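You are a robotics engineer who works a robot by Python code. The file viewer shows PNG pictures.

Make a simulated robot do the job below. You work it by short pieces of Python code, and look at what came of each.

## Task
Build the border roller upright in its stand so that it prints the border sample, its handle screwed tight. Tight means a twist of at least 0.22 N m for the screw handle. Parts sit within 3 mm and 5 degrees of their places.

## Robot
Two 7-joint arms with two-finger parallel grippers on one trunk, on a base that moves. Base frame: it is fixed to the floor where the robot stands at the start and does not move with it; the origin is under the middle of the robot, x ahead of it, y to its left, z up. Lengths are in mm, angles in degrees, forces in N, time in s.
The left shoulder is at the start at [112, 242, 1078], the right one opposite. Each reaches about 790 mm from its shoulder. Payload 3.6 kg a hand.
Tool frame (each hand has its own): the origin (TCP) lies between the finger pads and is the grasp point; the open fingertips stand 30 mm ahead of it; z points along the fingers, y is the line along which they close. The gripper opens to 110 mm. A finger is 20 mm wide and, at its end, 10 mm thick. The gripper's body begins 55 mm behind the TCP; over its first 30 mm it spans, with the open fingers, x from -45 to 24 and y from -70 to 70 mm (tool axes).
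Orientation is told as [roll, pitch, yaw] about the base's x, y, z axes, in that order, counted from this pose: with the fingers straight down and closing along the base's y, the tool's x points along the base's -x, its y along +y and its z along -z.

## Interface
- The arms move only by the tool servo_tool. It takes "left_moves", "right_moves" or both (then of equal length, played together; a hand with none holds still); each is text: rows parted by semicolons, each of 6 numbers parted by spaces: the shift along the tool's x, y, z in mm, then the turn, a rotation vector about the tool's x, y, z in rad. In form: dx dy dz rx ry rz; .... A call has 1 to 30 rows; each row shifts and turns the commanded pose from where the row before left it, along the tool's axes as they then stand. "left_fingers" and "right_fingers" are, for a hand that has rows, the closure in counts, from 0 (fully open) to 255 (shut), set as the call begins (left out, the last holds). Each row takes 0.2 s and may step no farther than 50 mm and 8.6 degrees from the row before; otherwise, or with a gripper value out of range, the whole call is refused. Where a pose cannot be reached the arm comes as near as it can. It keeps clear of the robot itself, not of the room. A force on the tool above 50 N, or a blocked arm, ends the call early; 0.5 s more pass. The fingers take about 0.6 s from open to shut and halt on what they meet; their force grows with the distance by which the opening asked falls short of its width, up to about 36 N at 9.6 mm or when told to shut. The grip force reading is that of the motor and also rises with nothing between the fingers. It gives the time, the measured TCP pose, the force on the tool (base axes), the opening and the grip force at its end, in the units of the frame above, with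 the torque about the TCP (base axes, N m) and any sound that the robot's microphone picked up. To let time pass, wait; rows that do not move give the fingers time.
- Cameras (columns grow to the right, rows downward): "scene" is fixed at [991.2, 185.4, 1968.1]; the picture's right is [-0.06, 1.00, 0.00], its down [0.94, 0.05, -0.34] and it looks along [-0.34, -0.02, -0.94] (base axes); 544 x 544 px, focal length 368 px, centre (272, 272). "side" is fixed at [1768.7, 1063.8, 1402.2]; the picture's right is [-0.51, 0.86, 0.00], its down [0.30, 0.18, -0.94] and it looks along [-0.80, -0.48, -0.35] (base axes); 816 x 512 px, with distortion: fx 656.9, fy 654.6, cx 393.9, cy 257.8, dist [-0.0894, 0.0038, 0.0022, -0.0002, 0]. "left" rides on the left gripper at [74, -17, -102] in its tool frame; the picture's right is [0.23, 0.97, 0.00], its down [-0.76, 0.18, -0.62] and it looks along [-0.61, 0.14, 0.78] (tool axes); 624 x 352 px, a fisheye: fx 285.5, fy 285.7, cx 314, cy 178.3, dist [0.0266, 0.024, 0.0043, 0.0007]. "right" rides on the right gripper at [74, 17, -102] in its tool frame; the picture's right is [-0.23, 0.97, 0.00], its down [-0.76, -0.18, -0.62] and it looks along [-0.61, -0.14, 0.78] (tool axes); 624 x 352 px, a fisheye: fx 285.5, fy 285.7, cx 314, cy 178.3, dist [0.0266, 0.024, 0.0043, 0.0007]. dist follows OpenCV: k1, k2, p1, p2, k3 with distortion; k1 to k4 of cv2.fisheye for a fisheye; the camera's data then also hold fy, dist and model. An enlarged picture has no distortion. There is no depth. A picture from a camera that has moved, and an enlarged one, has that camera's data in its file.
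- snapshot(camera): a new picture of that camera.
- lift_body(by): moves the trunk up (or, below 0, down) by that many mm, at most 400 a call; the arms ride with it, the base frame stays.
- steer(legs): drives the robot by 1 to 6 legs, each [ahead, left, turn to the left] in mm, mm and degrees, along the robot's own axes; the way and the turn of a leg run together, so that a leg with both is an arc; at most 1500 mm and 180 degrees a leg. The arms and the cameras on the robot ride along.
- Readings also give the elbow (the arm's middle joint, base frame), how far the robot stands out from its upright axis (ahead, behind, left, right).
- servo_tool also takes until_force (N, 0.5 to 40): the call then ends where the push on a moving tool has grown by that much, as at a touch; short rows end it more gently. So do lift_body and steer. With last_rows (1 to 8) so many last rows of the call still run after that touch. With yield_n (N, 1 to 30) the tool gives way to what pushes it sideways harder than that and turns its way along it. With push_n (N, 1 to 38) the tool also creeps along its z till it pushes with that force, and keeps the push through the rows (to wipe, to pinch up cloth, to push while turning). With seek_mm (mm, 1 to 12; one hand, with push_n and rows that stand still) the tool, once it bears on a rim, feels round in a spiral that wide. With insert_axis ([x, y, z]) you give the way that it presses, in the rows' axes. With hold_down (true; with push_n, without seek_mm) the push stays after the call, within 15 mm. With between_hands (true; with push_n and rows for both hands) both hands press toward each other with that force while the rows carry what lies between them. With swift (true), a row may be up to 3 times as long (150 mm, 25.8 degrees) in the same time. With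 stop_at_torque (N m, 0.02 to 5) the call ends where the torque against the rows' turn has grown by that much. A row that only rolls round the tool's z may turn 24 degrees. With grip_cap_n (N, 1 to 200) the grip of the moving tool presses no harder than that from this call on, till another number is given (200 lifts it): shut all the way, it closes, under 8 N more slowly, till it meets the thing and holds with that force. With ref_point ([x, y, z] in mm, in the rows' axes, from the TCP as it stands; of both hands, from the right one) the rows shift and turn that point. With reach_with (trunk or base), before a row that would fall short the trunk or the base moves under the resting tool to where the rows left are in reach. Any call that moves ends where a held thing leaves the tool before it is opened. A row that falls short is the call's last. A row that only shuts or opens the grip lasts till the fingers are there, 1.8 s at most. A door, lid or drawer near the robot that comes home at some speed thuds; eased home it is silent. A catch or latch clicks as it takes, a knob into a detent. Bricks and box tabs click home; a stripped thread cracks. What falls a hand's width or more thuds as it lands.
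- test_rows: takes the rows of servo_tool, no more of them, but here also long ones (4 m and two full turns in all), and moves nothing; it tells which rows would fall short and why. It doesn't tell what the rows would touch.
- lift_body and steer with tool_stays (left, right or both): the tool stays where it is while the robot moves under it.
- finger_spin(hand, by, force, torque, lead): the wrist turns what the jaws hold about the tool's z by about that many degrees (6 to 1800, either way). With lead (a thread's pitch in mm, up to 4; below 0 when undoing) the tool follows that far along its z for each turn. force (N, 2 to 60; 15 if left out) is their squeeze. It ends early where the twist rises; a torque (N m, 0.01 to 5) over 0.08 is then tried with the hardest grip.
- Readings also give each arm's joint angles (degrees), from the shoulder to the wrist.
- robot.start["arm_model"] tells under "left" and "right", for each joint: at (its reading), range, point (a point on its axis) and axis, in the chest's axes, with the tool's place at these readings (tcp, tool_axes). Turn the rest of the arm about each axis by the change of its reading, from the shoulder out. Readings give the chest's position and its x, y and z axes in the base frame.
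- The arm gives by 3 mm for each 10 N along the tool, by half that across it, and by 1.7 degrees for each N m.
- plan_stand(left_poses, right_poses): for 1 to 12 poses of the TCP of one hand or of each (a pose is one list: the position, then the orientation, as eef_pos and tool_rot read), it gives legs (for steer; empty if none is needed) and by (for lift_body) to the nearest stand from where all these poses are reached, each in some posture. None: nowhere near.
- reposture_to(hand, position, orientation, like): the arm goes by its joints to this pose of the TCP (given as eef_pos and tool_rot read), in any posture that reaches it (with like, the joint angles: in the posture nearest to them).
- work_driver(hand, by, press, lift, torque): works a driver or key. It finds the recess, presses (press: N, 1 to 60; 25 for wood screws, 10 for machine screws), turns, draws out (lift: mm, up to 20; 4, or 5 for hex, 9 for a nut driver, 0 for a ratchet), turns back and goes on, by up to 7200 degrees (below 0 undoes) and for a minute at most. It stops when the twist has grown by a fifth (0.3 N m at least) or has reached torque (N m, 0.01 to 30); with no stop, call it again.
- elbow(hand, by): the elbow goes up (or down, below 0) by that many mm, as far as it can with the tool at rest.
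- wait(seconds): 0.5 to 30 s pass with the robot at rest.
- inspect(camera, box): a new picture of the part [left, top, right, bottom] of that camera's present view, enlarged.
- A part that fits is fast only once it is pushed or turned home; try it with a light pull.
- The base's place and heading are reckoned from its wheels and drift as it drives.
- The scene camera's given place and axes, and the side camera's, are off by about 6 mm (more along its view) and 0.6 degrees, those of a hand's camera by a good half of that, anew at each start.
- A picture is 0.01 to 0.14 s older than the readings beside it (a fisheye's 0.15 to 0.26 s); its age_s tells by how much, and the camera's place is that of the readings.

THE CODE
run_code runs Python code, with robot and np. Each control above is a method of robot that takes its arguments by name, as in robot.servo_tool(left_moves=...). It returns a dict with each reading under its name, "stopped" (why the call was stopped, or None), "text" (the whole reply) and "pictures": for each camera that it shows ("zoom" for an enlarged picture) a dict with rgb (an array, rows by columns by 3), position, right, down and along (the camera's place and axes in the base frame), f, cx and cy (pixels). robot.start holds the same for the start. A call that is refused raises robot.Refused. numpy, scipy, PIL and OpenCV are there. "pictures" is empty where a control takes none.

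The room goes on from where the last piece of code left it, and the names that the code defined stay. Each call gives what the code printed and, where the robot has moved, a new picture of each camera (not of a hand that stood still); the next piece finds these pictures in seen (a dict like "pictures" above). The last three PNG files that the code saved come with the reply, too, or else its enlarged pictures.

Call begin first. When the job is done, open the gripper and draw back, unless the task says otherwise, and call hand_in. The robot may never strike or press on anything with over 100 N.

Request:
begin()

```text
The code runs in /workdir/runs/start0.
time_s: 0.0
left_eef_pos: [313.4, 479.4, 1076.6]
left_tool_rot: [0.1, 0.0, 0.1]
left_ft_force: [-0.4, -0.5, 0.7]
left_ft_torque: [0.01, -0.03, -0.01]
left_width: 109.9
left_finger_force: 0.0
left_joint angles: [40.7, 143.1, -27.9, 116.6, 163.9, -93.5, 24.1]
left_elbow: [29.3, 439.8, 1307.7]
right_eef_pos: [556.8, -355.6, 1094.7]
right_tool_rot: [0.0, 0.0, 0.1]
right_ft_force: [0.3, 0.5, 0.2]
right_ft_torque: [-0.02, 0.0, 0.0]
right_width: 110.0
right_finger_force: 0.1
right_joint angles: [130.0, 50.3, -90.3, 78.0, -136.3, 146.1, 151.4]
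right_elbow: [313.4, -463.6, 1169.6]
trunk travel left (down, up): [-196.0, 567.0]
robot x, y, heading: [1.8, 2.0, 0.2]
stands out: [612.0, 271.0, 550.0, 526.0]
chest position: [92.4, -0.6, 1082.3]
chest axes: [[0.9665, 0.0, -0.2565], [0.0, 1.0, 0.0], [0.2565, 0.0, 0.9665]]
at 0 s; pictures: scene, right, left, side
```

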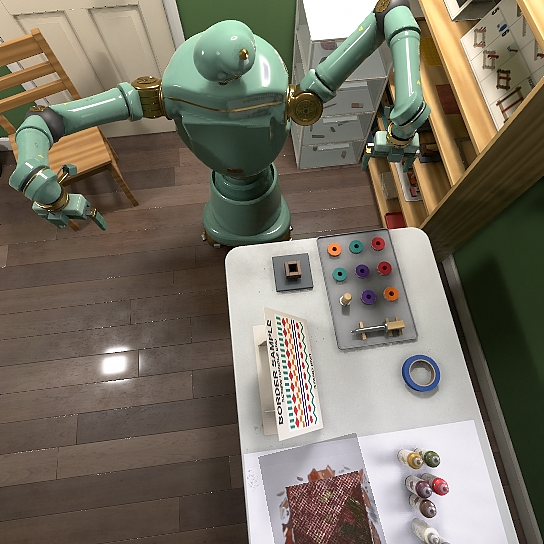

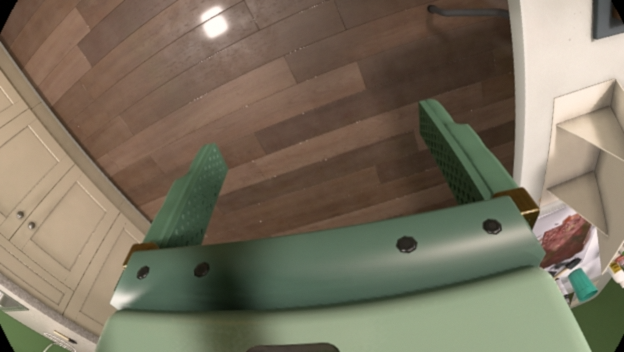

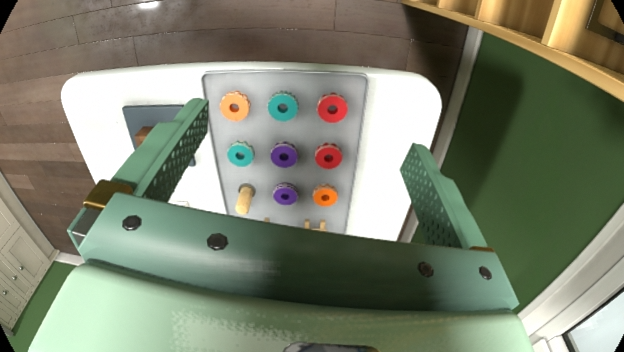

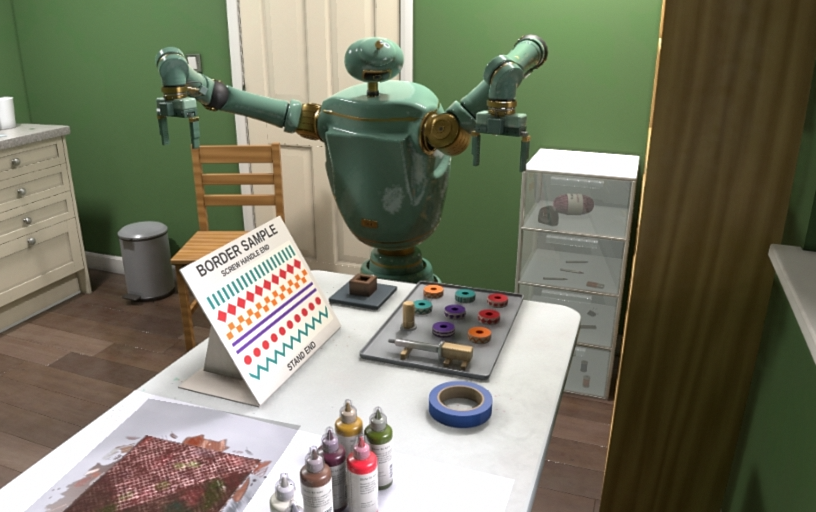

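```python
print(robot.start.keys())
from PIL import Image
def save(p,name):
    Image.fromarray(p['rgb']).save(name)
r=robot.inspect(camera='side',box=[170,200,360,410]); save(r['pictures']['zoom'],'a.png')
r=robot.inspect(camera='side',box=[320,255,540,395]); save(r['pictures']['zoom'],'b.png')
r=robot.inspect(camera='scene',box=[260,220,430,360]); save(r['pictures']['zoom'],'c.png')
print({k:v for k,v in r['pictures']['zoom'].items() if k!='rgb'}, r['pictures']['zoom']['rgb'].shape)
print(robot.start['arm_model'])
```

```text
dict_keys(['stopped', 'text', 'time_s', 'left_eef_pos', 'left_tool_rot', 'left_ft_force', 'left_ft_torque', 'left_width', 'left_finger_force', 'left_joint angles', 'left_elbow', 'right_eef_pos', 'right_tool_rot', 'right_ft_force', 'right_ft_torque', 'right_width', 'right_finger_force', 'right_joint angles', 'right_elbow', 'trunk travel left (down, up)', 'robot x, y, heading', 'stands out', 'chest position', 'chest axes', 'pictures', 'arm_model'])
{'position': array([ 991.2,  185.4, 1968.1]), 'right': array([-0.0567,  0.9984,  0.    ]), 'down': array([ 0.9386,  0.0533, -0.3409]), 'along': array([-0.3404, -0.0193, -0.9401]), 'f': 1179.0, 'cx': 38.4, 'cy': 214.4, 'age_s': 0.096} (544, 544, 3)
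{'left': {'at': [40.66, 143.09, -27.93, 116.59, 163.86, -93.51, 24.14], 'range': [[-66.0, 170.0], [-23.0, 147.0], [-147.0, 147.0], [2.0, 144.0], [-164.0, 164.0], [-164.0, 164.0], [-172.0, 172.0]], 'point': [[19.4, 173.6, 0.2], [19.4, 241.7, 0.2], [-29.4, 297.9, 56.9], [-118.4, 440.0, 199.9], [-29.0, 466.6, 225.3], [166.1, 479.5, 235.7], [180.2, 479.5, 182.5]], 'axis': [[0.0, -1.0, 0.0], [0.7582, 0.0, 0.652], [0.5213, -0.6006, -0.6062], [-0.0091, 0.7065, -0.7077], [-0.9964, -0.066, -0.0531], [-0.4706, -0.7902, 0.3926], [-0.2565, -0.0001, 0.9666]], 'slides': [False, False, False, False, False, False, False], 'tcp': [214.8, 479.5, 52.1], 'tool_axes': [[-0.9666, 0.0, -0.2565], [0.0, 1.0, 0.0001], [0.2565, 0.0001, -0.9666]]}, 'right': {'at': [129.98, 50.31, -90.28, 77.97, -136.27, 146.06, 151.42], 'range': [[-66.0, 170.0], [-23.0, 147.0], [-147.0, 147.0], [2.0, 144.0], [-164.0, 164.0], [-164.0, 164.0], [-172.0, 172.0]], 'point': [[19.4, -173.7, 0.1], [19.4, -241.7, 0.1], [65.2, -313.8, 38.6], [189.3, -463.2, 142.6], [262.4, -446.2, 203.4], [395.9, -355.3, 314.2], [410.0, -355.3, 261.1]], 'axis': [[0.0, -1.0, 0.0], [0.6429, 0.0, -0.766], [0.4892, -0.7695, 0.4106], [-0.64, 0.0031, 0.7684], [0.6814, 0.4643, 0.5658], [0.5288, 0.7604, -0.3769], [0.2566, 0.0002, -0.9665]], 'slides': [False, False, False, False, False, False, False], 'tcp': [444.6, -355.3, 130.6], 'tool_axes': [[-0.9665, 0.0002, -0.2566], [0.0001, 1.0, 0.0003], [0.2566, 0.0002, -0.9665]]}}
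at 0 s; pictures: a.png, b.png, c.png
```

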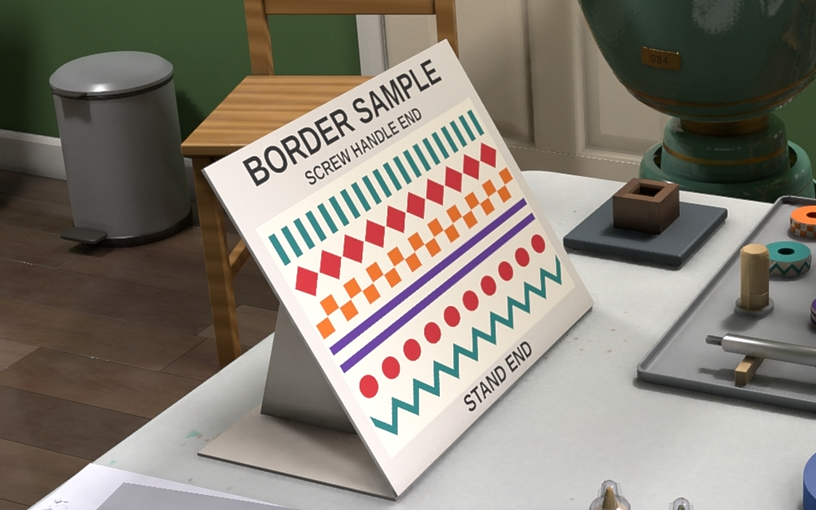

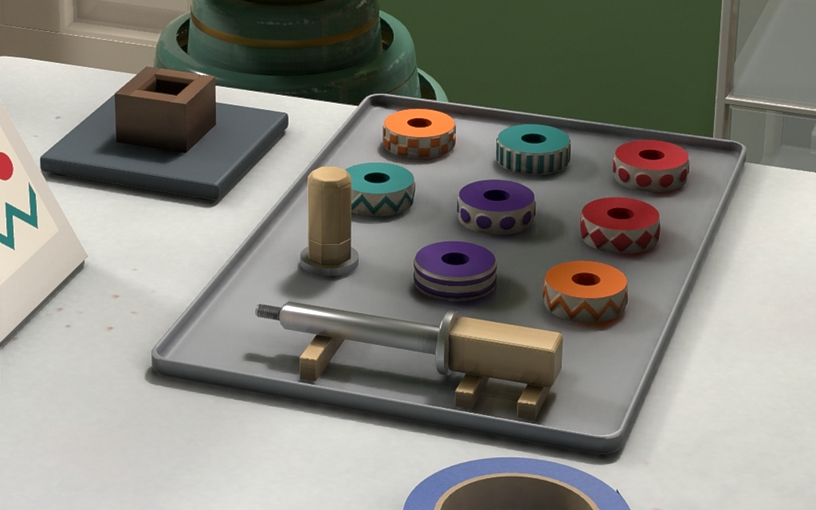

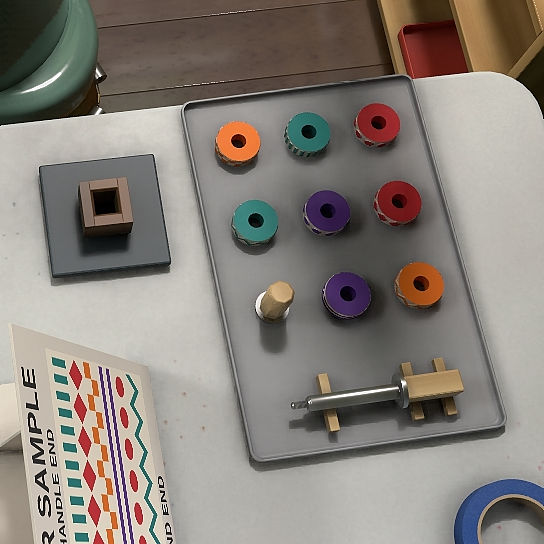

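```python
Z={}
r=robot.inspect(camera='side',box=[380,270,516,355]); Z['s1']=r['pictures']['zoom']; save(Z['s1'],'a.png')
r=robot.inspect(camera='side',box=[365,300,501,385]); Z['s2']=r['pictures']['zoom']; save(Z['s2'],'b.png')
r=robot.inspect(camera='side',box=[300,245,436,330]); Z['s3']=r['pictures']['zoom']; save(Z['s3'],'c.png')
for k in Z: print({a:b for a,b in Z[k].items() if a!='rgb'})
for k,p in robot.start['pictures'].items(): print(k,{a:b for a,b in p.items() if a!='rgb'})
```

```text
{'position': array([1768.7, 1063.8, 1402.2]), 'right': array([-0.514 ,  0.8578,  0.    ]), 'down': array([ 0.2997,  0.1796, -0.937 ]), 'along': array([-0.8037, -0.4816, -0.3494]), 'f': 3913.4, 'cx': 84.1, 'cy': -73.1, 'age_s': 0.07}
{'position': array([1768.7, 1063.8, 1402.2]), 'right': array([-0.514 ,  0.8578,  0.    ]), 'down': array([ 0.2997,  0.1796, -0.937 ]), 'along': array([-0.8037, -0.4816, -0.3494]), 'f': 3901.3, 'cx': 174.3, 'cy': -251.4, 'age_s': 0.07}
{'position': array([1768.7, 1063.8, 1402.2]), 'right': array([-0.514 ,  0.8578,  0.    ]), 'down': array([ 0.2997,  0.1796, -0.937 ]), 'along': array([-0.8037, -0.4816, -0.3494]), 'f': 3921.5, 'cx': 563.1, 'cy': 76.7, 'age_s': 0.07}
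scene {'position': array([ 991.2,  185.4, 1968.1]), 'right': array([-0.0567,  0.9984,  0.    ]), 'down': array([ 0.9386,  0.0533, -0.3409]), 'along': array([-0.3404, -0.0193, -0.9401]), 'f': 368.4, 'cx': 272.0, 'cy': 272.0, 'age_s': 0.096}
right {'position': array([ 482.7, -336.2, 1194.7]), 'right': array([ 2.277e-01,  9.737e-01, -8.000e-04]), 'down': array([ 0.7627, -0.1779,  0.6218]), 'along': array([ 0.6054, -0.1422, -0.7832]), 'f': 285.5, 'cx': 314.0, 'cy': 178.3, 'fy': 285.7, 'dist': array([0.0266, 0.024 , 0.0043, 0.0007]), 'model': 'fisheye', 'age_s': 0.165}
left {'position': array([ 240.6,  463.9, 1179.3]), 'right': array([-2.265e-01,  9.741e-01,  4.000e-04]), 'down': array([0.7623, 0.177 , 0.6226]), 'along': array([ 0.6062,  0.1413, -0.7826]), 'f': 285.5, 'cx': 314.0, 'cy': 178.3, 'fy': 285.7, 'dist': array([0.0266, 0.024 , 0.0043, 0.0007]), 'model': 'fisheye', 'age_s': 0.216}
side {'position': array([1768.7, 1063.8, 1402.2]), 'right': array([-0.514 ,  0.8578,  0.    ]), 'down': array([ 0.2997,  0.1796, -0.937 ]), 'along': array([-0.8037, -0.4816, -0.3494]), 'f': 656.9, 'cx': 393.9, 'cy': 257.8, 'fy': 654.6, 'dist': array([-0.0894,  0.0038,  0.0022, -0.0002,  0.    ]), 'model': 'radial', 'age_s': 0.07}
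at 0 s; pictures: a.png, b.png, c.png
```

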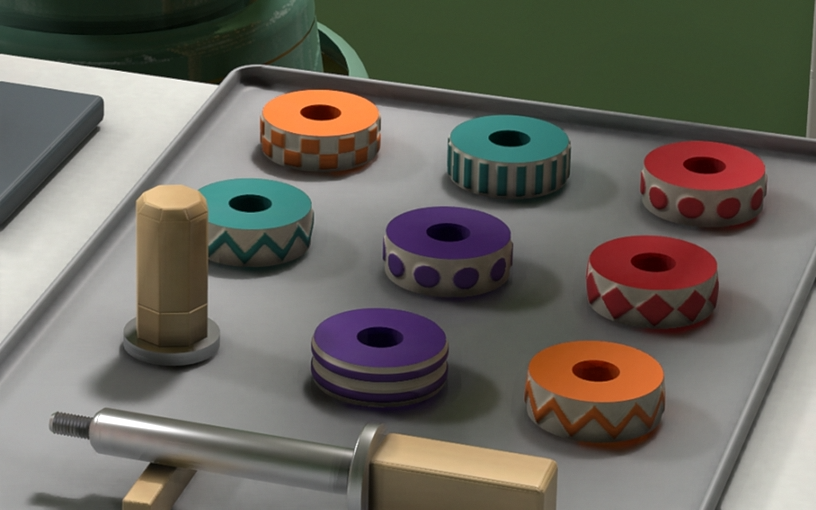

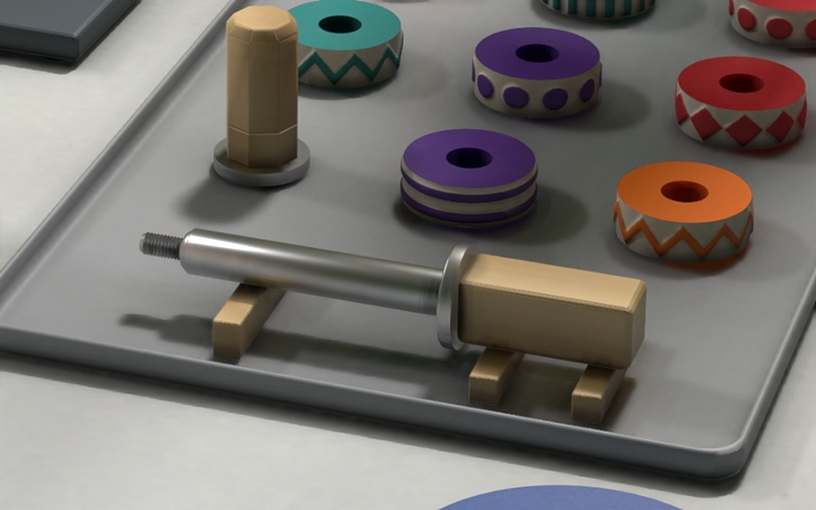

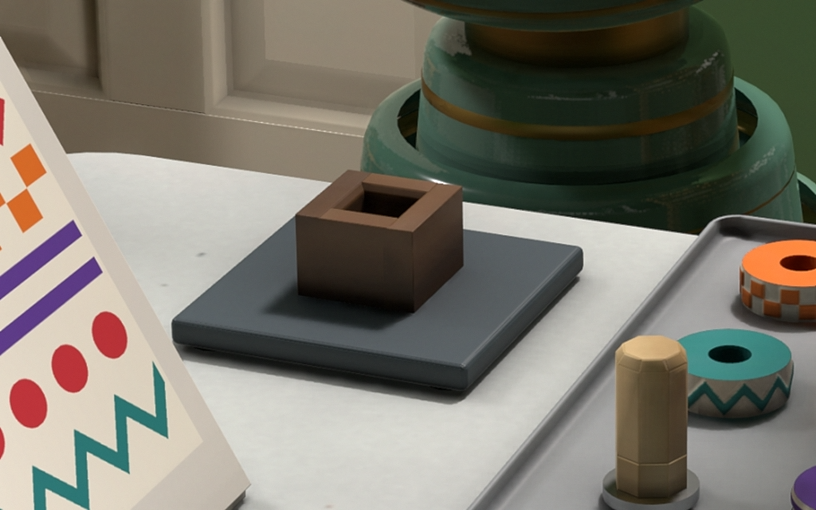

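```python
r=robot.inspect(camera='scene',box=[320,225,410,315]); Z['t1']=r['pictures']['zoom']; save(Z['t1'],'a.png')
r=robot.inspect(camera='scene',box=[330,275,420,365]); Z['t2']=r['pictures']['zoom']; save(Z['t2'],'b.png')
r=robot.inspect(camera='scene',box=[250,225,340,315]); Z['t3']=r['pictures']['zoom']; save(Z['t3'],'c.png')
for k in ['t1','t2','t3']: print({a:b for a,b in Z[k].items() if a!='rgb'})
```

```text
{'position': array([ 991.2,  185.4, 1968.1]), 'right': array([-0.0567,  0.9984,  0.    ]), 'down': array([ 0.9386,  0.0533, -0.3409]), 'along': array([-0.3404, -0.0193, -0.9401]), 'f': 2227.1, 'cx': -290.1, 'cy': 284.1, 'age_s': 0.096}
{'position': array([ 991.2,  185.4, 1968.1]), 'right': array([-0.0567,  0.9984,  0.    ]), 'down': array([ 0.9386,  0.0533, -0.3409]), 'along': array([-0.3404, -0.0193, -0.9401]), 'f': 2227.1, 'cx': -350.6, 'cy': -18.1, 'age_s': 0.096}
{'position': array([ 991.2,  185.4, 1968.1]), 'right': array([-0.0567,  0.9984,  0.    ]), 'down': array([ 0.9386,  0.0533, -0.3409]), 'along': array([-0.3404, -0.0193, -0.9401]), 'f': 2227.1, 'cx': 133.0, 'cy': 284.1, 'age_s': 0.096}
at 0 s; pictures: a.png, b.png, c.png
```

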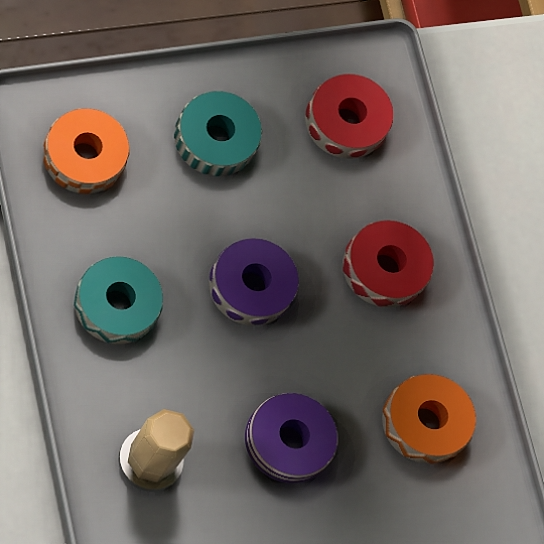

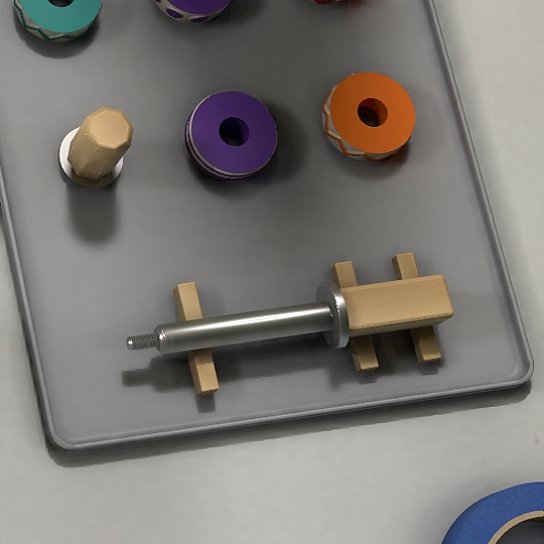

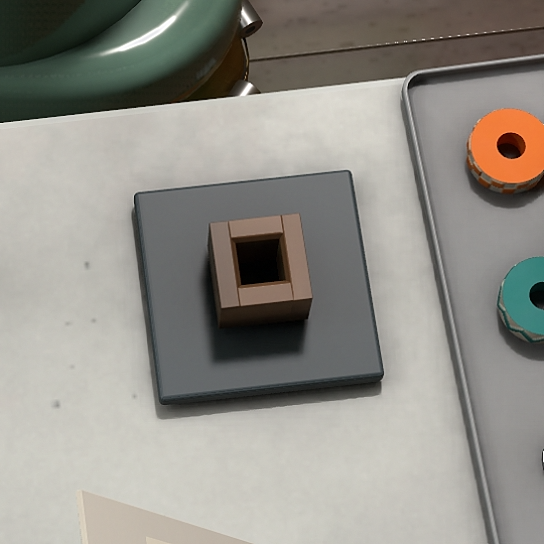

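```python
import cv2
from scipy.spatial.transform import Rotation as Rot
np.set_printoptions(precision=2,suppress=True,linewidth=150)
def ray(p,u,v):
    if p.get('model')=='fisheye':
        K=np.array([[p['f'],0,p['cx']],[0,p['fy'],p['cy']],[0,0,1.]])
        x,y=cv2.fisheye.undistortPoints(np.array([[[u,v]]],float),K,np.array(p['dist'],float))[0,0]
    elif p.get('model')=='radial':
        K=np.array([[p['f'],0,p['cx']],[0,p['fy'],p['cy']],[0,0,1.]])
        x,y=cv2.undistortPoints(np.array([[[u,v]]],float),K,np.array(p['dist'],float))[0,0]
    else:
        x,y=(u-p['cx'])/p['f'],(v-p['cy'])/p['f']
    d=x*np.array(p['right'])+y*np.array(p['down'])+np.array(p['along'])
    return np.array(p['position'],float),d/np.linalg.norm(d)
def tri(*obs):
    A=np.zeros((3,3));b=np.zeros(3);rs=[]
    for p,u,v in obs:
        o,d=ray(p,u,v);M=np.eye(3)-np.outer(d,d);A+=M;b+=M@o;rs.append((o,M))
    x=np.linalg.solve(A,b)
    return x,np.array([np.linalg.norm(M@(x-o)) for o,M in rs])
def onz(p,u,v,z):
    o,d=ray(p,u,v);return o+d*(z-o[2])/d[2]
def proj(p,X):
    X=np.atleast_2d(np.array(X,float))-np.array(p['position'])
    c=np.stack([X@np.array(p['right']),X@np.array(p['down']),X@np.array(p['along'])],1)
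    if p.get('model')=='fisheye':
        K=np.array([[p['f'],0,p['cx']],[0,p['fy'],p['cy']],[0,0,1.]])
        return cv2.fisheye.distortPoints((c[:,:2]/c[:,2:])[None],K,np.array(p['dist'],float))[0]
    if p.get('model')=='radial':
        K=np.array([[p['f'],0,p['cx']],[0,p['fy'],p['cy']],[0,0,1.]])
        return cv2.projectPoints(c,np.zeros(3),np.zeros(3),K,np.array(p['dist'],float))[0][:,0]
    return c[:,:2]/c[:,2:]*p['f']+np.array([p['cx'],p['cy']])
L0=robot.start['pictures']['left']
W={'ochk':((320,112),(88,145),(234.5,106.5)),'tbar':((509,138),(220,127),(283,107)),'rdot':((704,165),(352,110),(333,108)),
'tzig':((250,203),(121,295),(240,155)),'pdot':((448,232),(257,276),(284,156)),'rdia':((653,262),(391,259),(329,157)),
'pstr':((380,337),(295,433),(285,195)),'ozig':((595,371),(432,414),(325,197))}
for k,(s,t,l) in W.items():
    print(k,*tri((Z['s1'],*s),(Z['t1'],*t)),'| with left',*tri((Z['s1'],*s),(Z['t1'],*t),(L0,*l)))
print('handle top',*tri((Z['s1'],172,195),(Z['t1'],170,430)))
print('tip',*tri((Z['s2'],142,243),(Z['t2'],127,343)))
print('grip top end corners',*tri((Z['s2'],631,307),(Z['t2'],452,313)),*tri((Z['s2'],643,282),(Z['t2'],445,276)))
for s,t in [((296,214),(219,308)),((414,230),(313,298)),((462,185),(300,213)),((348,170),(208,223))]:
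    print('socket',*tri((Z['s3'],*s),(Z['t3'],*t)))
for s,t in [((173,320),(160,398)),((465,367),(383,374)),((582,248),(351,171))]:
    print('plate',*tri((Z['s3'],*s),(Z['t3'],*t)))
```

```text
ochk [452.86 382.03 767.11] [5.8 5.8] | with left [449.61 381.3  764.2 ] [5.83 6.4  1.79]
tbar [436.77 459.9  766.73] [5.79 5.79] | with left [434.32 459.24 764.62] [5.94 6.02 1.44]
rdot [421.42 538.13 766.67] [5.72 5.72] | with left [418.67 537.31 764.27] [6.13 5.83 1.85]
tzig [545.81 400.48 767.03] [5.39 5.39] | with left [542.7  399.3  763.97] [5.72 5.86 2.12]
pdot [529.94 478.54 766.87] [5.12 5.12] | with left [527.2  477.5  764.18] [5.58 5.35 2.04]
rdia [514.85 556.45 766.72] [5.48 5.48] | with left [511.9  555.51 763.75] [6.08 5.62 2.25]
pstr [623.04 496.96 766.85] [4.74 4.74] | with left [619.65 495.37 763.02] [5.63 5.29 3.09]
ozig [607.45 574.53 766.43] [4.79 4.79] | with left [605.22 573.2  763.79] [5.75 4.6  2.72]
handle top [638.34 418.39 810.81] [4.94 4.94]
tip [747.18 433.65 771.19] [4.56 4.56]
grip top end corners [723.44 606.41 783.13] [4.89 4.89] [704.03 603.03 782.94] [3.74 3.74]
socket [573.58 214.81 796.1 ] [6.5 6.5]
socket [565.42 266.72 797.31] [6.12 6.12]
socket [514.91 257.7  797.24] [5.87 5.87]
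socket [523.08 206.31 796.07] [6.38 6.38]
plate [616.82 184.14 759.21] [6.06 6.06]
plate [595.86 310.03 759.74] [5.73 5.73]
plate [471.57 289.14 760.15] [6.02 6.02]
at 0 s; pictures: none, as the robot has not moved
```

```python
S0=robot.start['pictures']['scene'];D0=robot.start['pictures']['side']
print('table',[onz(S0,u,v,745) for u,v in [(226,262),(240,246),(410,228),(430,238),(245,500),(500,470)]])
print('shelf floor',[onz(S0,u,v,0) for u,v in [(362,165),(385,228)]])
print('shelf corner', tri((S0,425,225),(D0,625,430)), tri((S0,497,135),(D0,650,170)))
for z in (700,900,1100,1300): print(z,onz(S0,425,225,z),onz(S0,497,135,z))
print('card top',tri((S0,266,307),(D0,279,216)),tri((S0,279,440),(D0,181,268)))
R0=np.diag([-1.,1,-1])
def RM(rpy): return Rot.from_euler('xyz',rpy,degrees=True).as_matrix()@R0
def RPY(R): return Rot.from_matrix(R@R0.T).as_euler('xyz',degrees=True)
a=np.array([0.16,-0.987,0]);a/=np.linalg.norm(a);UP=np.array([0,0,1.])
def Rxz(x,z):
    z=np.array(z,float);z/=np.linalg.norm(z);x=np.array(x,float);x=x-z*(x@z);x/=np.linalg.norm(x);return np.stack([x,np.cross(z,x),z],1)
for th in (0,20,30):
    t=np.radians(th)
    Rg=Rxz(a,-np.cos(t)*UP-np.sin(t)*a); Ri=Rxz(UP,np.cos(t)*a-np.sin(t)*UP)
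    poses=[[733,510,780,*RPY(Rg)],[733,510,860,*RPY(Rg)],[544,236,865,*RPY(Ri)],[544,236,930,*RPY(Ri)],[419,537,775,0,0,0],[620,495,775,0,0,0],[544,236,980,0,0,0]]
    r=robot.plan_stand(left_poses=[[float(x) for x in p] for p in poses]); print(th,RPY(Rg),RPY(Ri),r['text'])
```

```text
table [array([519.75,  -5.67, 745.  ]), array([454.83,  38.82, 745.  ]), array([346.94, 659.1 , 745.  ]), array([383.66, 729.18, 745.  ]), array([1251.15,  122.19,  745.  ]), array([1131.62,  868.36,  745.  ])]
shelf floor [array([-475.63,  674.75,    0.  ]), array([-37.06, 799.38,  -0.  ])]
shelf corner (array([141.25, 858.67, 351.77]), array([29.06, 29.06])) (array([ 192.43,  814.56, 1070.12]), array([0.77, 0.77]))
700 [307.1  734.93 700.  ] [-137.74 1075.13  700.  ]
900 [414.99 648.26 900.  ] [ 40.31 934.81 900.  ]
1100 [ 522.89  561.59 1100.  ] [ 218.36  794.48 1100.  ]
1300 [ 630.78  474.92 1300.  ] [ 396.42  654.16 1300.  ]
card top (array([739.07, 156.43, 994.74]), array([2.2, 2.2])) (array([1064.76,  209.58,  994.44]), array([4.41, 4.41]))
solution.py:74: UserWarning: Gimbal lock detected. Setting third angle to zero since it is not possible to uniquely determine all angles.
0 [ 0.    0.   99.21] [-99.21  90.     0.  ] legs: [[225.0, 75.0, 0.0]]
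by: 0.0
20 [  0.   -20.    99.21] [ 0.   70.   99.21] legs: [[150.0, 0.0, 0.0]]
by: -100.0
30 [  0.   -30.    99.21] [ 0.   60.   99.21] legs: [[150.0, 0.0, 0.0]]
by: -100.0
at 0 s; pictures: scene, side
```

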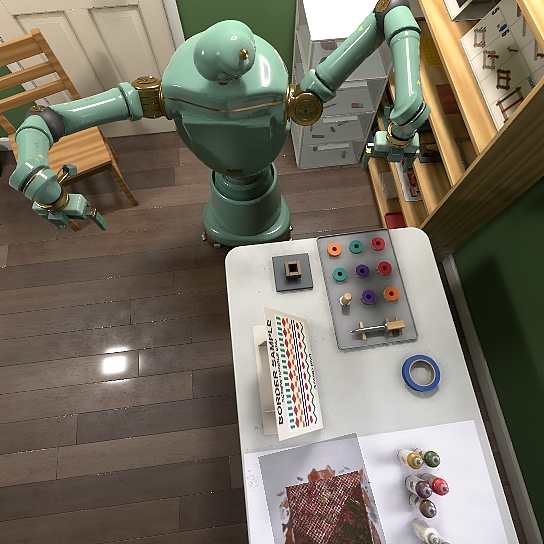

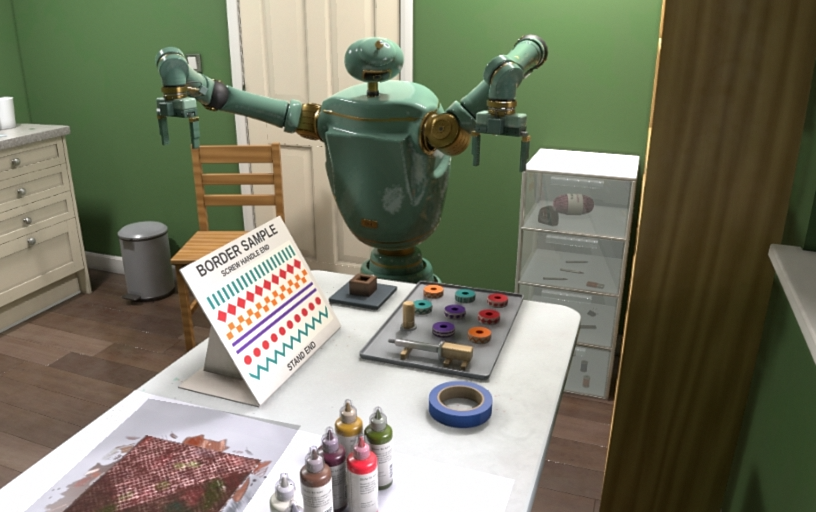

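```python
from scipy.optimize import least_squares
import warnings; warnings.filterwarnings('ignore')
AM=robot.start['arm_model']
def fk(hand,q,cp,ca):
    m=AM[hand];R=np.eye(3);t=np.zeros(3);pts=[]
    for i in range(7):
        p=np.array(m['point'][i]);ax=np.array(m['axis'][i]);ax=ax/np.linalg.norm(ax)
        pts.append(R@p+t)
        Ri=Rot.from_rotvec(ax*np.radians(q[i]-m['at'][i])).as_matrix()
        t=R@(p-Ri@p)+t;R=R@Ri
    C=np.array(ca).T;cp=np.array(cp)
    return cp+C@(R@np.array(m['tcp'])+t),C@R@np.array(m['tool_axes']).T,[cp+C@p for p in pts]
st=robot.start
print(fk('left',st['left_joint angles'],st['chest position'],st['chest axes']))
def ik(hand,pos,R,cp,ca,q0):
    rg=np.array(AM[hand]['range'])
    def f(q):
        p,Rr,_=fk(hand,q,cp,ca)
        return np.r_[p-pos,Rot.from_matrix(Rr@R.T).as_rotvec()*300,(q-q0)*0.002]
    s=least_squares(f,np.clip(q0,rg[:,0]+1,rg[:,1]-1),bounds=(rg[:,0]+.5,rg[:,1]-.5),max_nfev=60)
    return s.x,np.linalg.norm(s.fun[:6])
def iks(hand,pos,R,cp,ca,n=12,show=True):
    rg=np.array(AM[hand]['range']);rng=np.random.default_rng(0);out=[]
    for i in range(n):
        q,e=ik(hand,np.array(pos,float),R,cp,ca,rng.uniform(rg[:,0],rg[:,1]))
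        if e<1:
            out.append(q)
            if show: print('  ',q.round(0),'elbow',fk(hand,q,cp,ca)[2][3].round(0),'margin',np.minimum(q-rg[:,0],rg[:,1]-q).min().round(0))
    return out
Rr=robot.start['pictures']['right'];print('leg foot',onz(Rr,432,10,0))
t=np.radians(20)
Rg=Rxz(a,-np.cos(t)*UP-np.sin(t)*a); Ri=Rxz(UP,np.cos(t)*a-np.sin(t)*UP)
cp=np.array(st['chest position'])+[180,60,-30]
for nm,p,R in [('grasp',[733,510,780],Rg),('ins',[544,236,865],Ri),('wheel',[419,537,775],R0),('top',[544,236,950],R0)]:
    print(nm);iks('left',p,R,cp,st['chest axes'],n=8)
```

```text
(array([ 313.45,  478.66, 1077.81]), array([[-1.,  0.,  0.],
       [ 0.,  1., -0.],
       [-0., -0., -1.]]), [array([ 111.2 ,  173.  , 1077.52]), array([ 111.2 ,  241.1 , 1077.52]), array([  78.53,  297.29, 1144.82]), array([  29.07,  439.35, 1305.86]), array([ 122.  ,  465.91, 1307.57]), array([ 313.27,  478.74, 1267.75]), array([ 313.31,  478.72, 1212.71])])
leg foot [664.14 113.66   0.  ]
grasp
   [  61.   48.  -38.   85.  163.  145. -124.] elbow [468. 521. 911.] margin 1.0
   [ 127.   -6.  144.   85.   17.   41. -124.] elbow [ 589.  284. 1143.] margin 3.0
   [ 122.  -11.  135.   85. -125.  -46.   69.] elbow [ 593.  260. 1121.] margin 12.0
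   [-45. 145.  14.  85. 128. -63. 144.] elbow [ 531.  472. 1154.] margin 2.0
   [ 120.  -14.  131.   85. -118.  -49.   66.] elbow [ 594.  249. 1109.] margin 9.0
   [  83.  -22.   74.   85.   69.   95. -168.] elbow [573. 212. 944.] margin 1.0
   [  89.   58.  -83.   85. -153.  116.  -92.] elbow [476. 549. 999.] margin 11.0
ins
   [  9.  83. -19. 137. -53.  36. -87.] elbow [314. 609. 995.] margin 7.0
   [  13.    7.   23.  137.  145. -140. -171.] elbow [308. 348. 738.] margin 1.0
   [-30. 146. -12. 137.  52.  63. 160.] elbow [ 491.  478. 1211.] margin 1.0
   [  2.  44.   8. 137. -99.  80. -74.] elbow [268. 521. 826.] margin 7.0
   [ -1.  66.  -1. 137. -77.  53. -75.] elbow [285. 587. 919.] margin 7.0
   [ 45.  87. -57. 137. -43.  32. -95.] elbow [ 326.  611. 1020.] margin 7.0
wheel
   [ 169.   37.  127.  136. -117.   -1. -123.] elbow [ 408.  507. 1253.] margin 1.0
   [ 129.   11.  121.  136.  -67.  -56. -128.] elbow [ 571.  386. 1160.] margin 8.0
   [ -58.   52.   62.  136. -141.  107.  157.] elbow [131. 563. 983.] margin 8.0
   [ -36.   43.   55.  136. -163.  133.  135.] elbow [137. 531. 902.] margin 1.0
   [ 67.  -6.  87. 136.  54. 154.  -7.] elbow [539. 297. 855.] margin 8.0
   [  41.  123.  -72.  136. -109.   48. -171.] elbow [ 233.  578. 1183.] margin 1.0
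   [   9.  133.  -57.  136.  -97.   21. -161.] elbow [ 325.  547. 1238.] margin 8.0
top
   [ -26.  136.   58.  137.  -86.   85. -127.] elbow [ 460.  502. 1219.] margin 7.0
   [ 116.   50.  -80.  137. -113.  120. -132.] elbow [ 510.  520. 1095.] margin 7.0
   [ -11.  146.   41.  137.  -71.   67. -131.] elbow [ 427.  461. 1280.] margin 1.0
at 0 s; pictures: none, as the robot has not moved
```

```python
cur={'r':robot.start}
def pose(hand):
    r=cur['r'];return np.array(r[hand+'_eef_pos'],float),RM(r[hand+'_tool_rot'])
def upd(r):
    if 'left_eef_pos' in r: cur['r']=r
    return r
def mkrows(p0,Ra,p1,Rb,step=25,dstep=6,n=None):
    rv=Rot.from_matrix(Ra.T@Rb).as_rotvec();d=np.array(p1,float)-p0
    if n is None: n=max(1,int(np.ceil(np.linalg.norm(d)/step)),int(np.ceil(np.degrees(np.linalg.norm(rv))/dstep)))
    rows=[];R=Ra.copy();dR=Rot.from_rotvec(rv/n).as_matrix()
    for i in range(n):
        rows.append(np.r_[R.T@(d/n),rv/n]);R=R@dR
    return rows
def txt(rows): return '; '.join(' '.join('%.5f'%x for x in r) for r in rows)
def rep(r,hand='left'):
    print(hand,'t',r.get('time_s'),'pos',r[hand+'_eef_pos'],'rot',r[hand+'_tool_rot'],'F',r[hand+'_ft_force'],'T',r[hand+'_ft_torque'],'w',r[hand+'_width'],'gf',r[hand+'_finger_force'],'q',r[hand+'_joint angles'],'stop',r['stopped'])
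def go(hand,p1,Rb=None,step=25,dstep=6,fingers=None,quiet=False,hold=0,**kw):
    p0,Ra=pose(hand)
    if Rb is None: Rb=Ra
    rows=mkrows(p0,Ra,p1,Rb,step,dstep)+[np.zeros(6)]*hold
    for i in range(0,len(rows),30):
        args={hand+'_moves':txt(rows[i:i+30])}
        if fingers is not None: args[hand+'_fingers']=int(fingers)
        r=upd(robot.servo_tool(**args,**kw))
        if r['stopped']: break
    if not quiet or r['stopped']: rep(r,hand)
    return r
def test(hand,wps):
    p0,Ra=pose(hand);rows=[]
    for p1,Rb in wps:
        rows+=mkrows(p0,Ra,p1,Rb,n=1);p0,Ra=np.array(p1,float),Rb
    print(robot.test_rows(**{hand+'_moves':txt(rows)})['text'])
cp=np.array(st['chest position'])+[80,0,0]
for nm,p,R in [('survey',[540,440,900],R0),('wheel',[419,537,775],R0),('top',[544,236,950],R0)]:
    print(nm);iks('left',p,R,cp,st['chest axes'],n=14)
test('left',[([480,440,900],R0),([540,236,950],R0)])
```

```text
survey
   [ 152.    2.  142.  108. -130.  -49.  -47.] elbow [ 421.  267. 1289.] margin 5.0
   [133. -15. 119. 108. -91. -75. -60.] elbow [ 470.  185. 1209.] margin 8.0
   [ -63.   99.   79.  108. -123.  110.  171.] elbow [ 270.  544. 1088.] margin 1.0
   [  49.   68.  -18.  108. -161.  145.  147.] elbow [283. 528. 990.] margin 3.0
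   [-10. 136.  -6. 108. 144. -57.  26.] elbow [ 312.  460. 1267.] margin 11.0
   [149.  -2. 138. 108.  30.  52. 101.] elbow [ 431.  250. 1279.] margin 9.0
   [  53.   72.  -26.  108. -151.  137.  154.] elbow [ 278.  534. 1010.] margin 13.0
   [138. -12. 125. 108.  44.  68.  84.] elbow [ 460.  201. 1233.] margin 11.0
wheel
   [ 147.   33.  140.  111. -136.  -22.  -81.] elbow [ 393.  425. 1231.] margin 7.0
   [119.   9. 122. 111. -76. -62. -98.] elbow [ 490.  315. 1137.] margin 25.0
   [ -46.   72.   47.  111. -132.   95.  159.] elbow [ 136.  545. 1023.] margin 13.0
   [  52.  103.  -68.  111. -109.   68.  171.] elbow [ 174.  551. 1118.] margin 1.0
   [ -30.  144.  -39.  111. -151.  -19.  -69.] elbow [ 378.  438. 1234.] margin 3.0
   [ -18.   59.   35.  111.  106. -120.   42.] elbow [131. 517. 942.] margin 33.0
   [ 24. 108. -48. 111. 111. -57.  25.] elbow [ 199.  545. 1153.] margin 33.0
   [147.  32. 140. 111.  35.  22.  87.] elbow [ 396.  423. 1230.] margin 7.0
   [ -26.   64.   37.  111. -146.  111.  148.] elbow [130. 529. 971.] margin 18.0
   [129.  16. 129. 111.  66.  47.  55.] elbow [ 466.  351. 1181.] margin 18.0
top
   [ -30.  134.   47.  118.  -91.   83. -147.] elbow [ 370.  451. 1227.] margin 13.0
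   [ 112.   55.  -87.  118. -122.  119. -156.] elbow [ 392.  480. 1105.] margin 16.0
   [ -20.  143.   32.  118.  -76.   69. -149.] elbow [ 361.  415. 1275.] margin 4.0
   [-18. 146.  28. 118. 144. -65.  65.] elbow [ 359.  402. 1288.] margin 1.0
every row is in reach
at 0 s; pictures: scene, side
```

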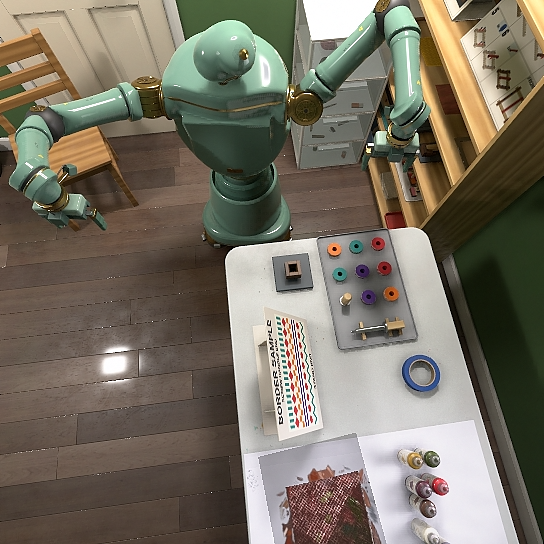

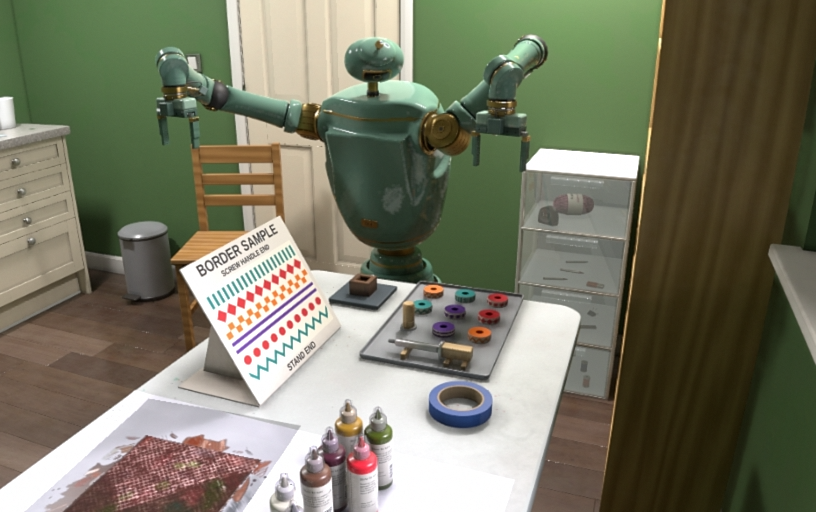

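```python
q,e=ik('left',np.array([440,400,1050.]),RM([0,0,99]),st['chest position'],st['chest axes'],np.array([110,70,-85,110,-120,115,-70.]));print(q,e)
try:
    r=upd(robot.reposture_to(hand='left',position=[440,400,1050],orientation=[0,0,99],like=[float(x) for x in q]));print(r['text'])
except robot.Refused as e: print('refused',e)
```

```text
[ 134.47   74.69  -93.94  108.16 -131.09  143.8  -101.73] 0.00011869480968707022
time_s: 7.0
left_eef_pos: [441.0, 400.3, 1050.0]
left_tool_rot: [0.2, 0.0, 99.1]
left_ft_force: [0.0, -0.2, 0.7]
left_ft_torque: [0.05, 0.02, 0.02]
left_width: 109.9
left_finger_force: 0.1
left_joint angles: [120.3, 74.7, -81.8, 108.4, -135.4, 145.4, -102.5]
left_elbow: [207.6, 536.2, 1130.0]
right_eef_pos: [557.1, -355.7, 1094.6]
right_tool_rot: [0.0, 0.1, 0.1]
right_ft_force: [0.3, 0.6, -0.1]
right_ft_torque: [0.02, 0.02, -0.01]
right_width: 110.0
right_finger_force: 0.0
right_joint angles: [124.7, 50.3, -86.9, 78.1, -138.2, 145.2, 152.0]
right_elbow: [309.0, -462.6, 1175.2]
trunk travel left (down, up): [-196.0, 567.0]
robot x, y, heading: [1.8, 2.0, 0.2]
stands out: [612.0, 271.0, 601.0, 528.0]
chest position: [85.9, 0.3, 1098.9]
chest axes: [[0.9712, 0.0, -0.2382], [0.0, 1.0, 0.0], [0.2382, 0.0, 0.9712]]
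at 7 s; pictures: scene, left, side
```

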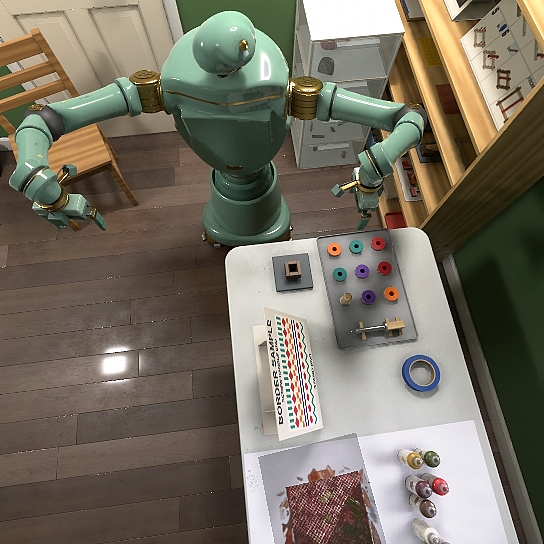

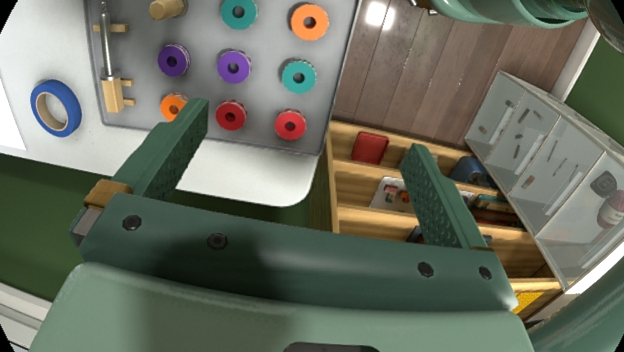

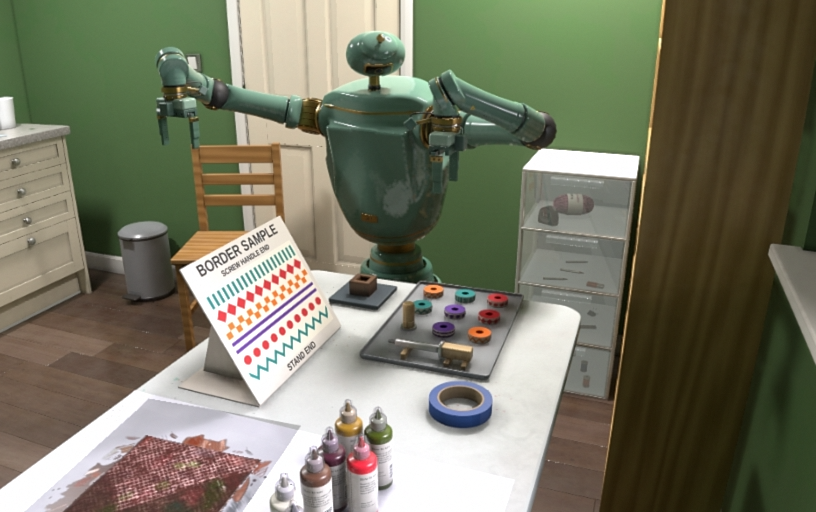

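```python
r=upd(robot.steer(legs=[[120,0,0]]));print(r['text'])
test('left',[([540,450,920],RM([0,0,99]))])
```

```text
time_s: 9.1
left_eef_pos: [562.0, 400.4, 1050.2]
left_tool_rot: [0.2, 0.0, 99.1]
left_ft_force: [-0.1, 0.4, -0.4]
left_ft_torque: [0.02, -0.06, 0.0]
left_width: 109.9
left_finger_force: 0.0
left_joint angles: [120.4, 74.7, -81.9, 108.4, -135.4, 145.4, -102.6]
left_elbow: [331.3, 533.1, 1131.4]
right_eef_pos: [678.0, -355.7, 1093.6]
right_tool_rot: [0.0, 0.1, 0.1]
right_ft_force: [-0.4, -1.0, 0.3]
right_ft_torque: [0.0, -0.01, 0.02]
right_width: 110.0
right_finger_force: 0.1
right_joint angles: [124.8, 50.3, -87.0, 78.1, -138.2, 145.2, 152.0]
right_elbow: [431.0, -462.7, 1172.0]
trunk travel left (down, up): [-212.0, 551.0]
robot x, y, heading: [120.5, -0.5, 0.1]
stands out: [613.0, 275.0, 601.0, 528.0]
chest position: [207.8, -0.5, 1098.5]
chest axes: [[0.9711, 0.0001, -0.2385], [-0.0001, 1.0, 0.0], [0.2385, 0.0001, 0.9711]]
every row is in reach
at 9 s; pictures: scene, right, left, side
```

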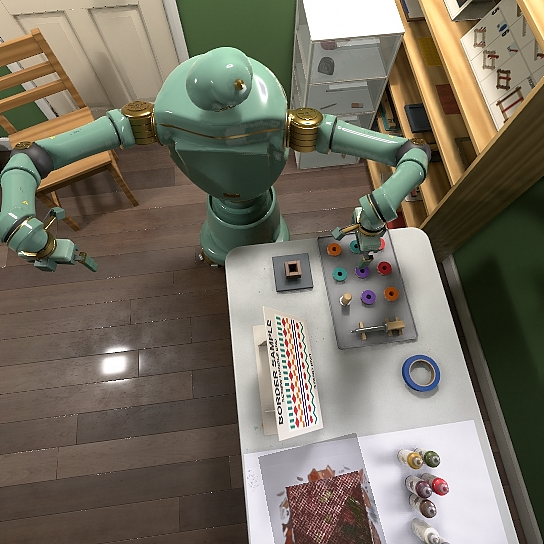

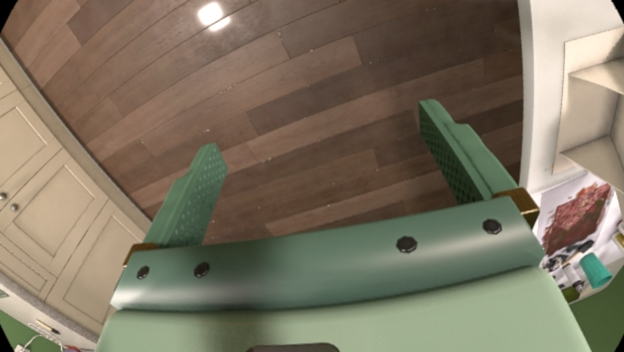

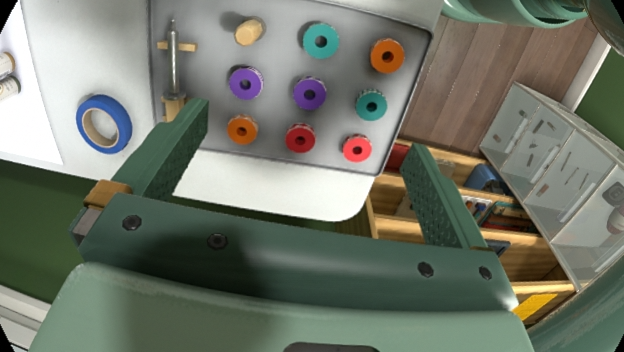

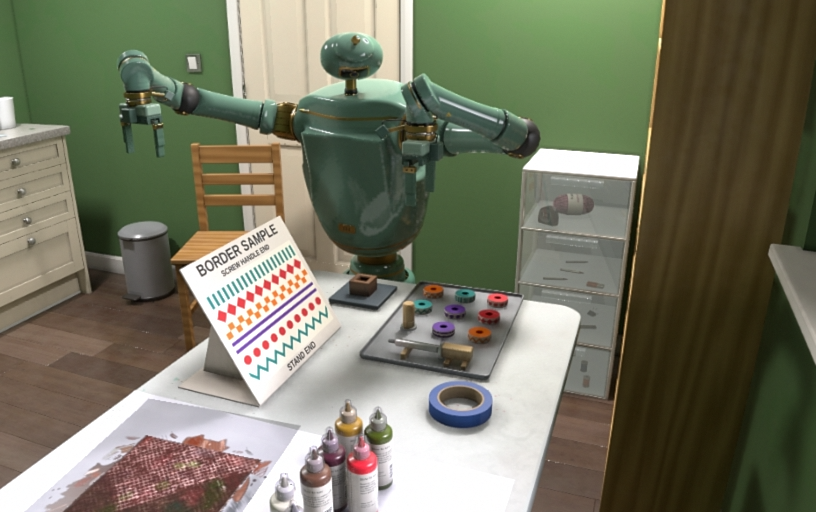

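```python
V=[]
def grab(hand='left'):
    r=upd(robot.wait(seconds=0.5))
    s=robot.snapshot(camera=hand)
    p=dict(s['pictures'][hand]);p['tcp'],p['R']=pose(hand)
    return p
def camtool(p):
    R=p['R'];return R.T@(p['position']-p['tcp']),R.T@np.stack([p['right'],p['down'],p['along']],1)
V.append(grab())
for P,rpy in [([535,400,920],[0,0,99]),([520,450,880],[0,0,60]),([470,440,900],[0,0,30]),([540,430,890],[0,0,140]),([600,420,900],[0,0,170]),([545,480,890],[0,25,99]),([600,440,880],[0,0,99])]:
    r=go('left',P,RM(rpy))
    if r['stopped']:break
    V.append(grab())
for p in V: 
    c,M=camtool(p);print(c,M[:,2],M[:,0])
ims=[p['rgb'] for p in V]
while len(ims)%2: ims.append(ims[0]*0)
Image.fromarray(np.vstack([np.hstack(ims[i:i+2]) for i in range(0,len(ims),2)])).save('a.png')
```

```text
left t 12.0 pos [535.1, 399.7, 919.1] rot [0.3, 0.1, 99.3] F [0.1, 0.1, -0.4] T [-0.04, 0.01, 0.0] w 109.9 gf 0.1 q [100.7, 84.4, -81.5, 121.3, -126.2, 116.1, -82.6] stop None
left t 14.4 pos [520.4, 450.6, 879.3] rot [-0.1, -0.1, 59.7] F [-1.0, -0.5, 0.5] T [0.0, 0.02, 0.02] w 109.9 gf 0.1 q [93.5, 92.0, -80.9, 118.6, -124.4, 106.4, -127.3] stop None
left t 16.2 pos [471.6, 440.4, 899.7] rot [-0.2, -0.4, 30.0] F [0.0, 0.5, -0.5] T [-0.03, -0.04, 0.02] w 109.9 gf 0.2 q [94.2, 101.2, -77.4, 129.7, -122.5, 109.2, -156.6] stop None
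left t 21.1 pos [538.1, 429.1, 891.0] rot [0.2, -0.3, 139.9] F [0.4, 0.6, 0.8] T [0.02, 0.04, -0.04] w 109.9 gf 0.0 q [89.8, 86.7, -74.5, 117.6, -126.4, 111.5, -45.6] stop None
left t 23.3 pos [601.0, 419.1, 900.6] rot [0.1, 0.0, 170.0] F [-0.4, 0.1, -0.1] T [0.03, -0.02, 0.01] w 109.9 gf 0.0 q [90.7, 75.1, -71.8, 105.4, -131.5, 117.4, -19.9] stop None
left t 26.9 pos [543.9, 481.4, 889.8] rot [0.0, 24.8, 99.4] F [0.8, 0.3, -0.4] T [0.06, 0.02, 0.02] w 109.9 gf 0.0 q [80.5, 93.6, -70.6, 98.2, -93.6, 95.2, -107.8] stop None
left t 28.9 pos [600.8, 438.7, 880.8] rot [-0.3, 0.0, 98.9] F [-0.3, 0.5, -0.8] T [-0.01, -0.01, -0.02] w 109.9 gf 0.0 q [90.0, 77.0, -74.4, 103.5, -129.6, 111.9, -91.5] stop None
[  72.75  -17.56 -101.96] [-0.61  0.14  0.78] [ 0.23  0.97 -0.  ]
[  73.37  -18.71 -101.6 ] [-0.61  0.14  0.78] [0.23 0.97 0.  ]
[  72.55  -18.09 -101.54] [-0.61  0.14  0.78] [0.23 0.97 0.  ]
[  73.92  -16.83 -102.3 ] [-0.61  0.14  0.78] [ 0.23  0.97 -0.  ]
[  73.98  -18.36 -102.75] [-0.61  0.14  0.78] [ 0.23  0.97 -0.  ]
[  74.71  -17.6  -102.1 ] [-0.61  0.14  0.78] [0.23 0.97 0.  ]
[  73.7   -18.44 -101.  ] [-0.61  0.14  0.78] [0.23 0.97 0.  ]
[  73.12  -17.76 -102.08] [-0.61  0.14  0.78] [0.23 0.97 0.  ]
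at 29 s; pictures: scene, left, side, a.png
```

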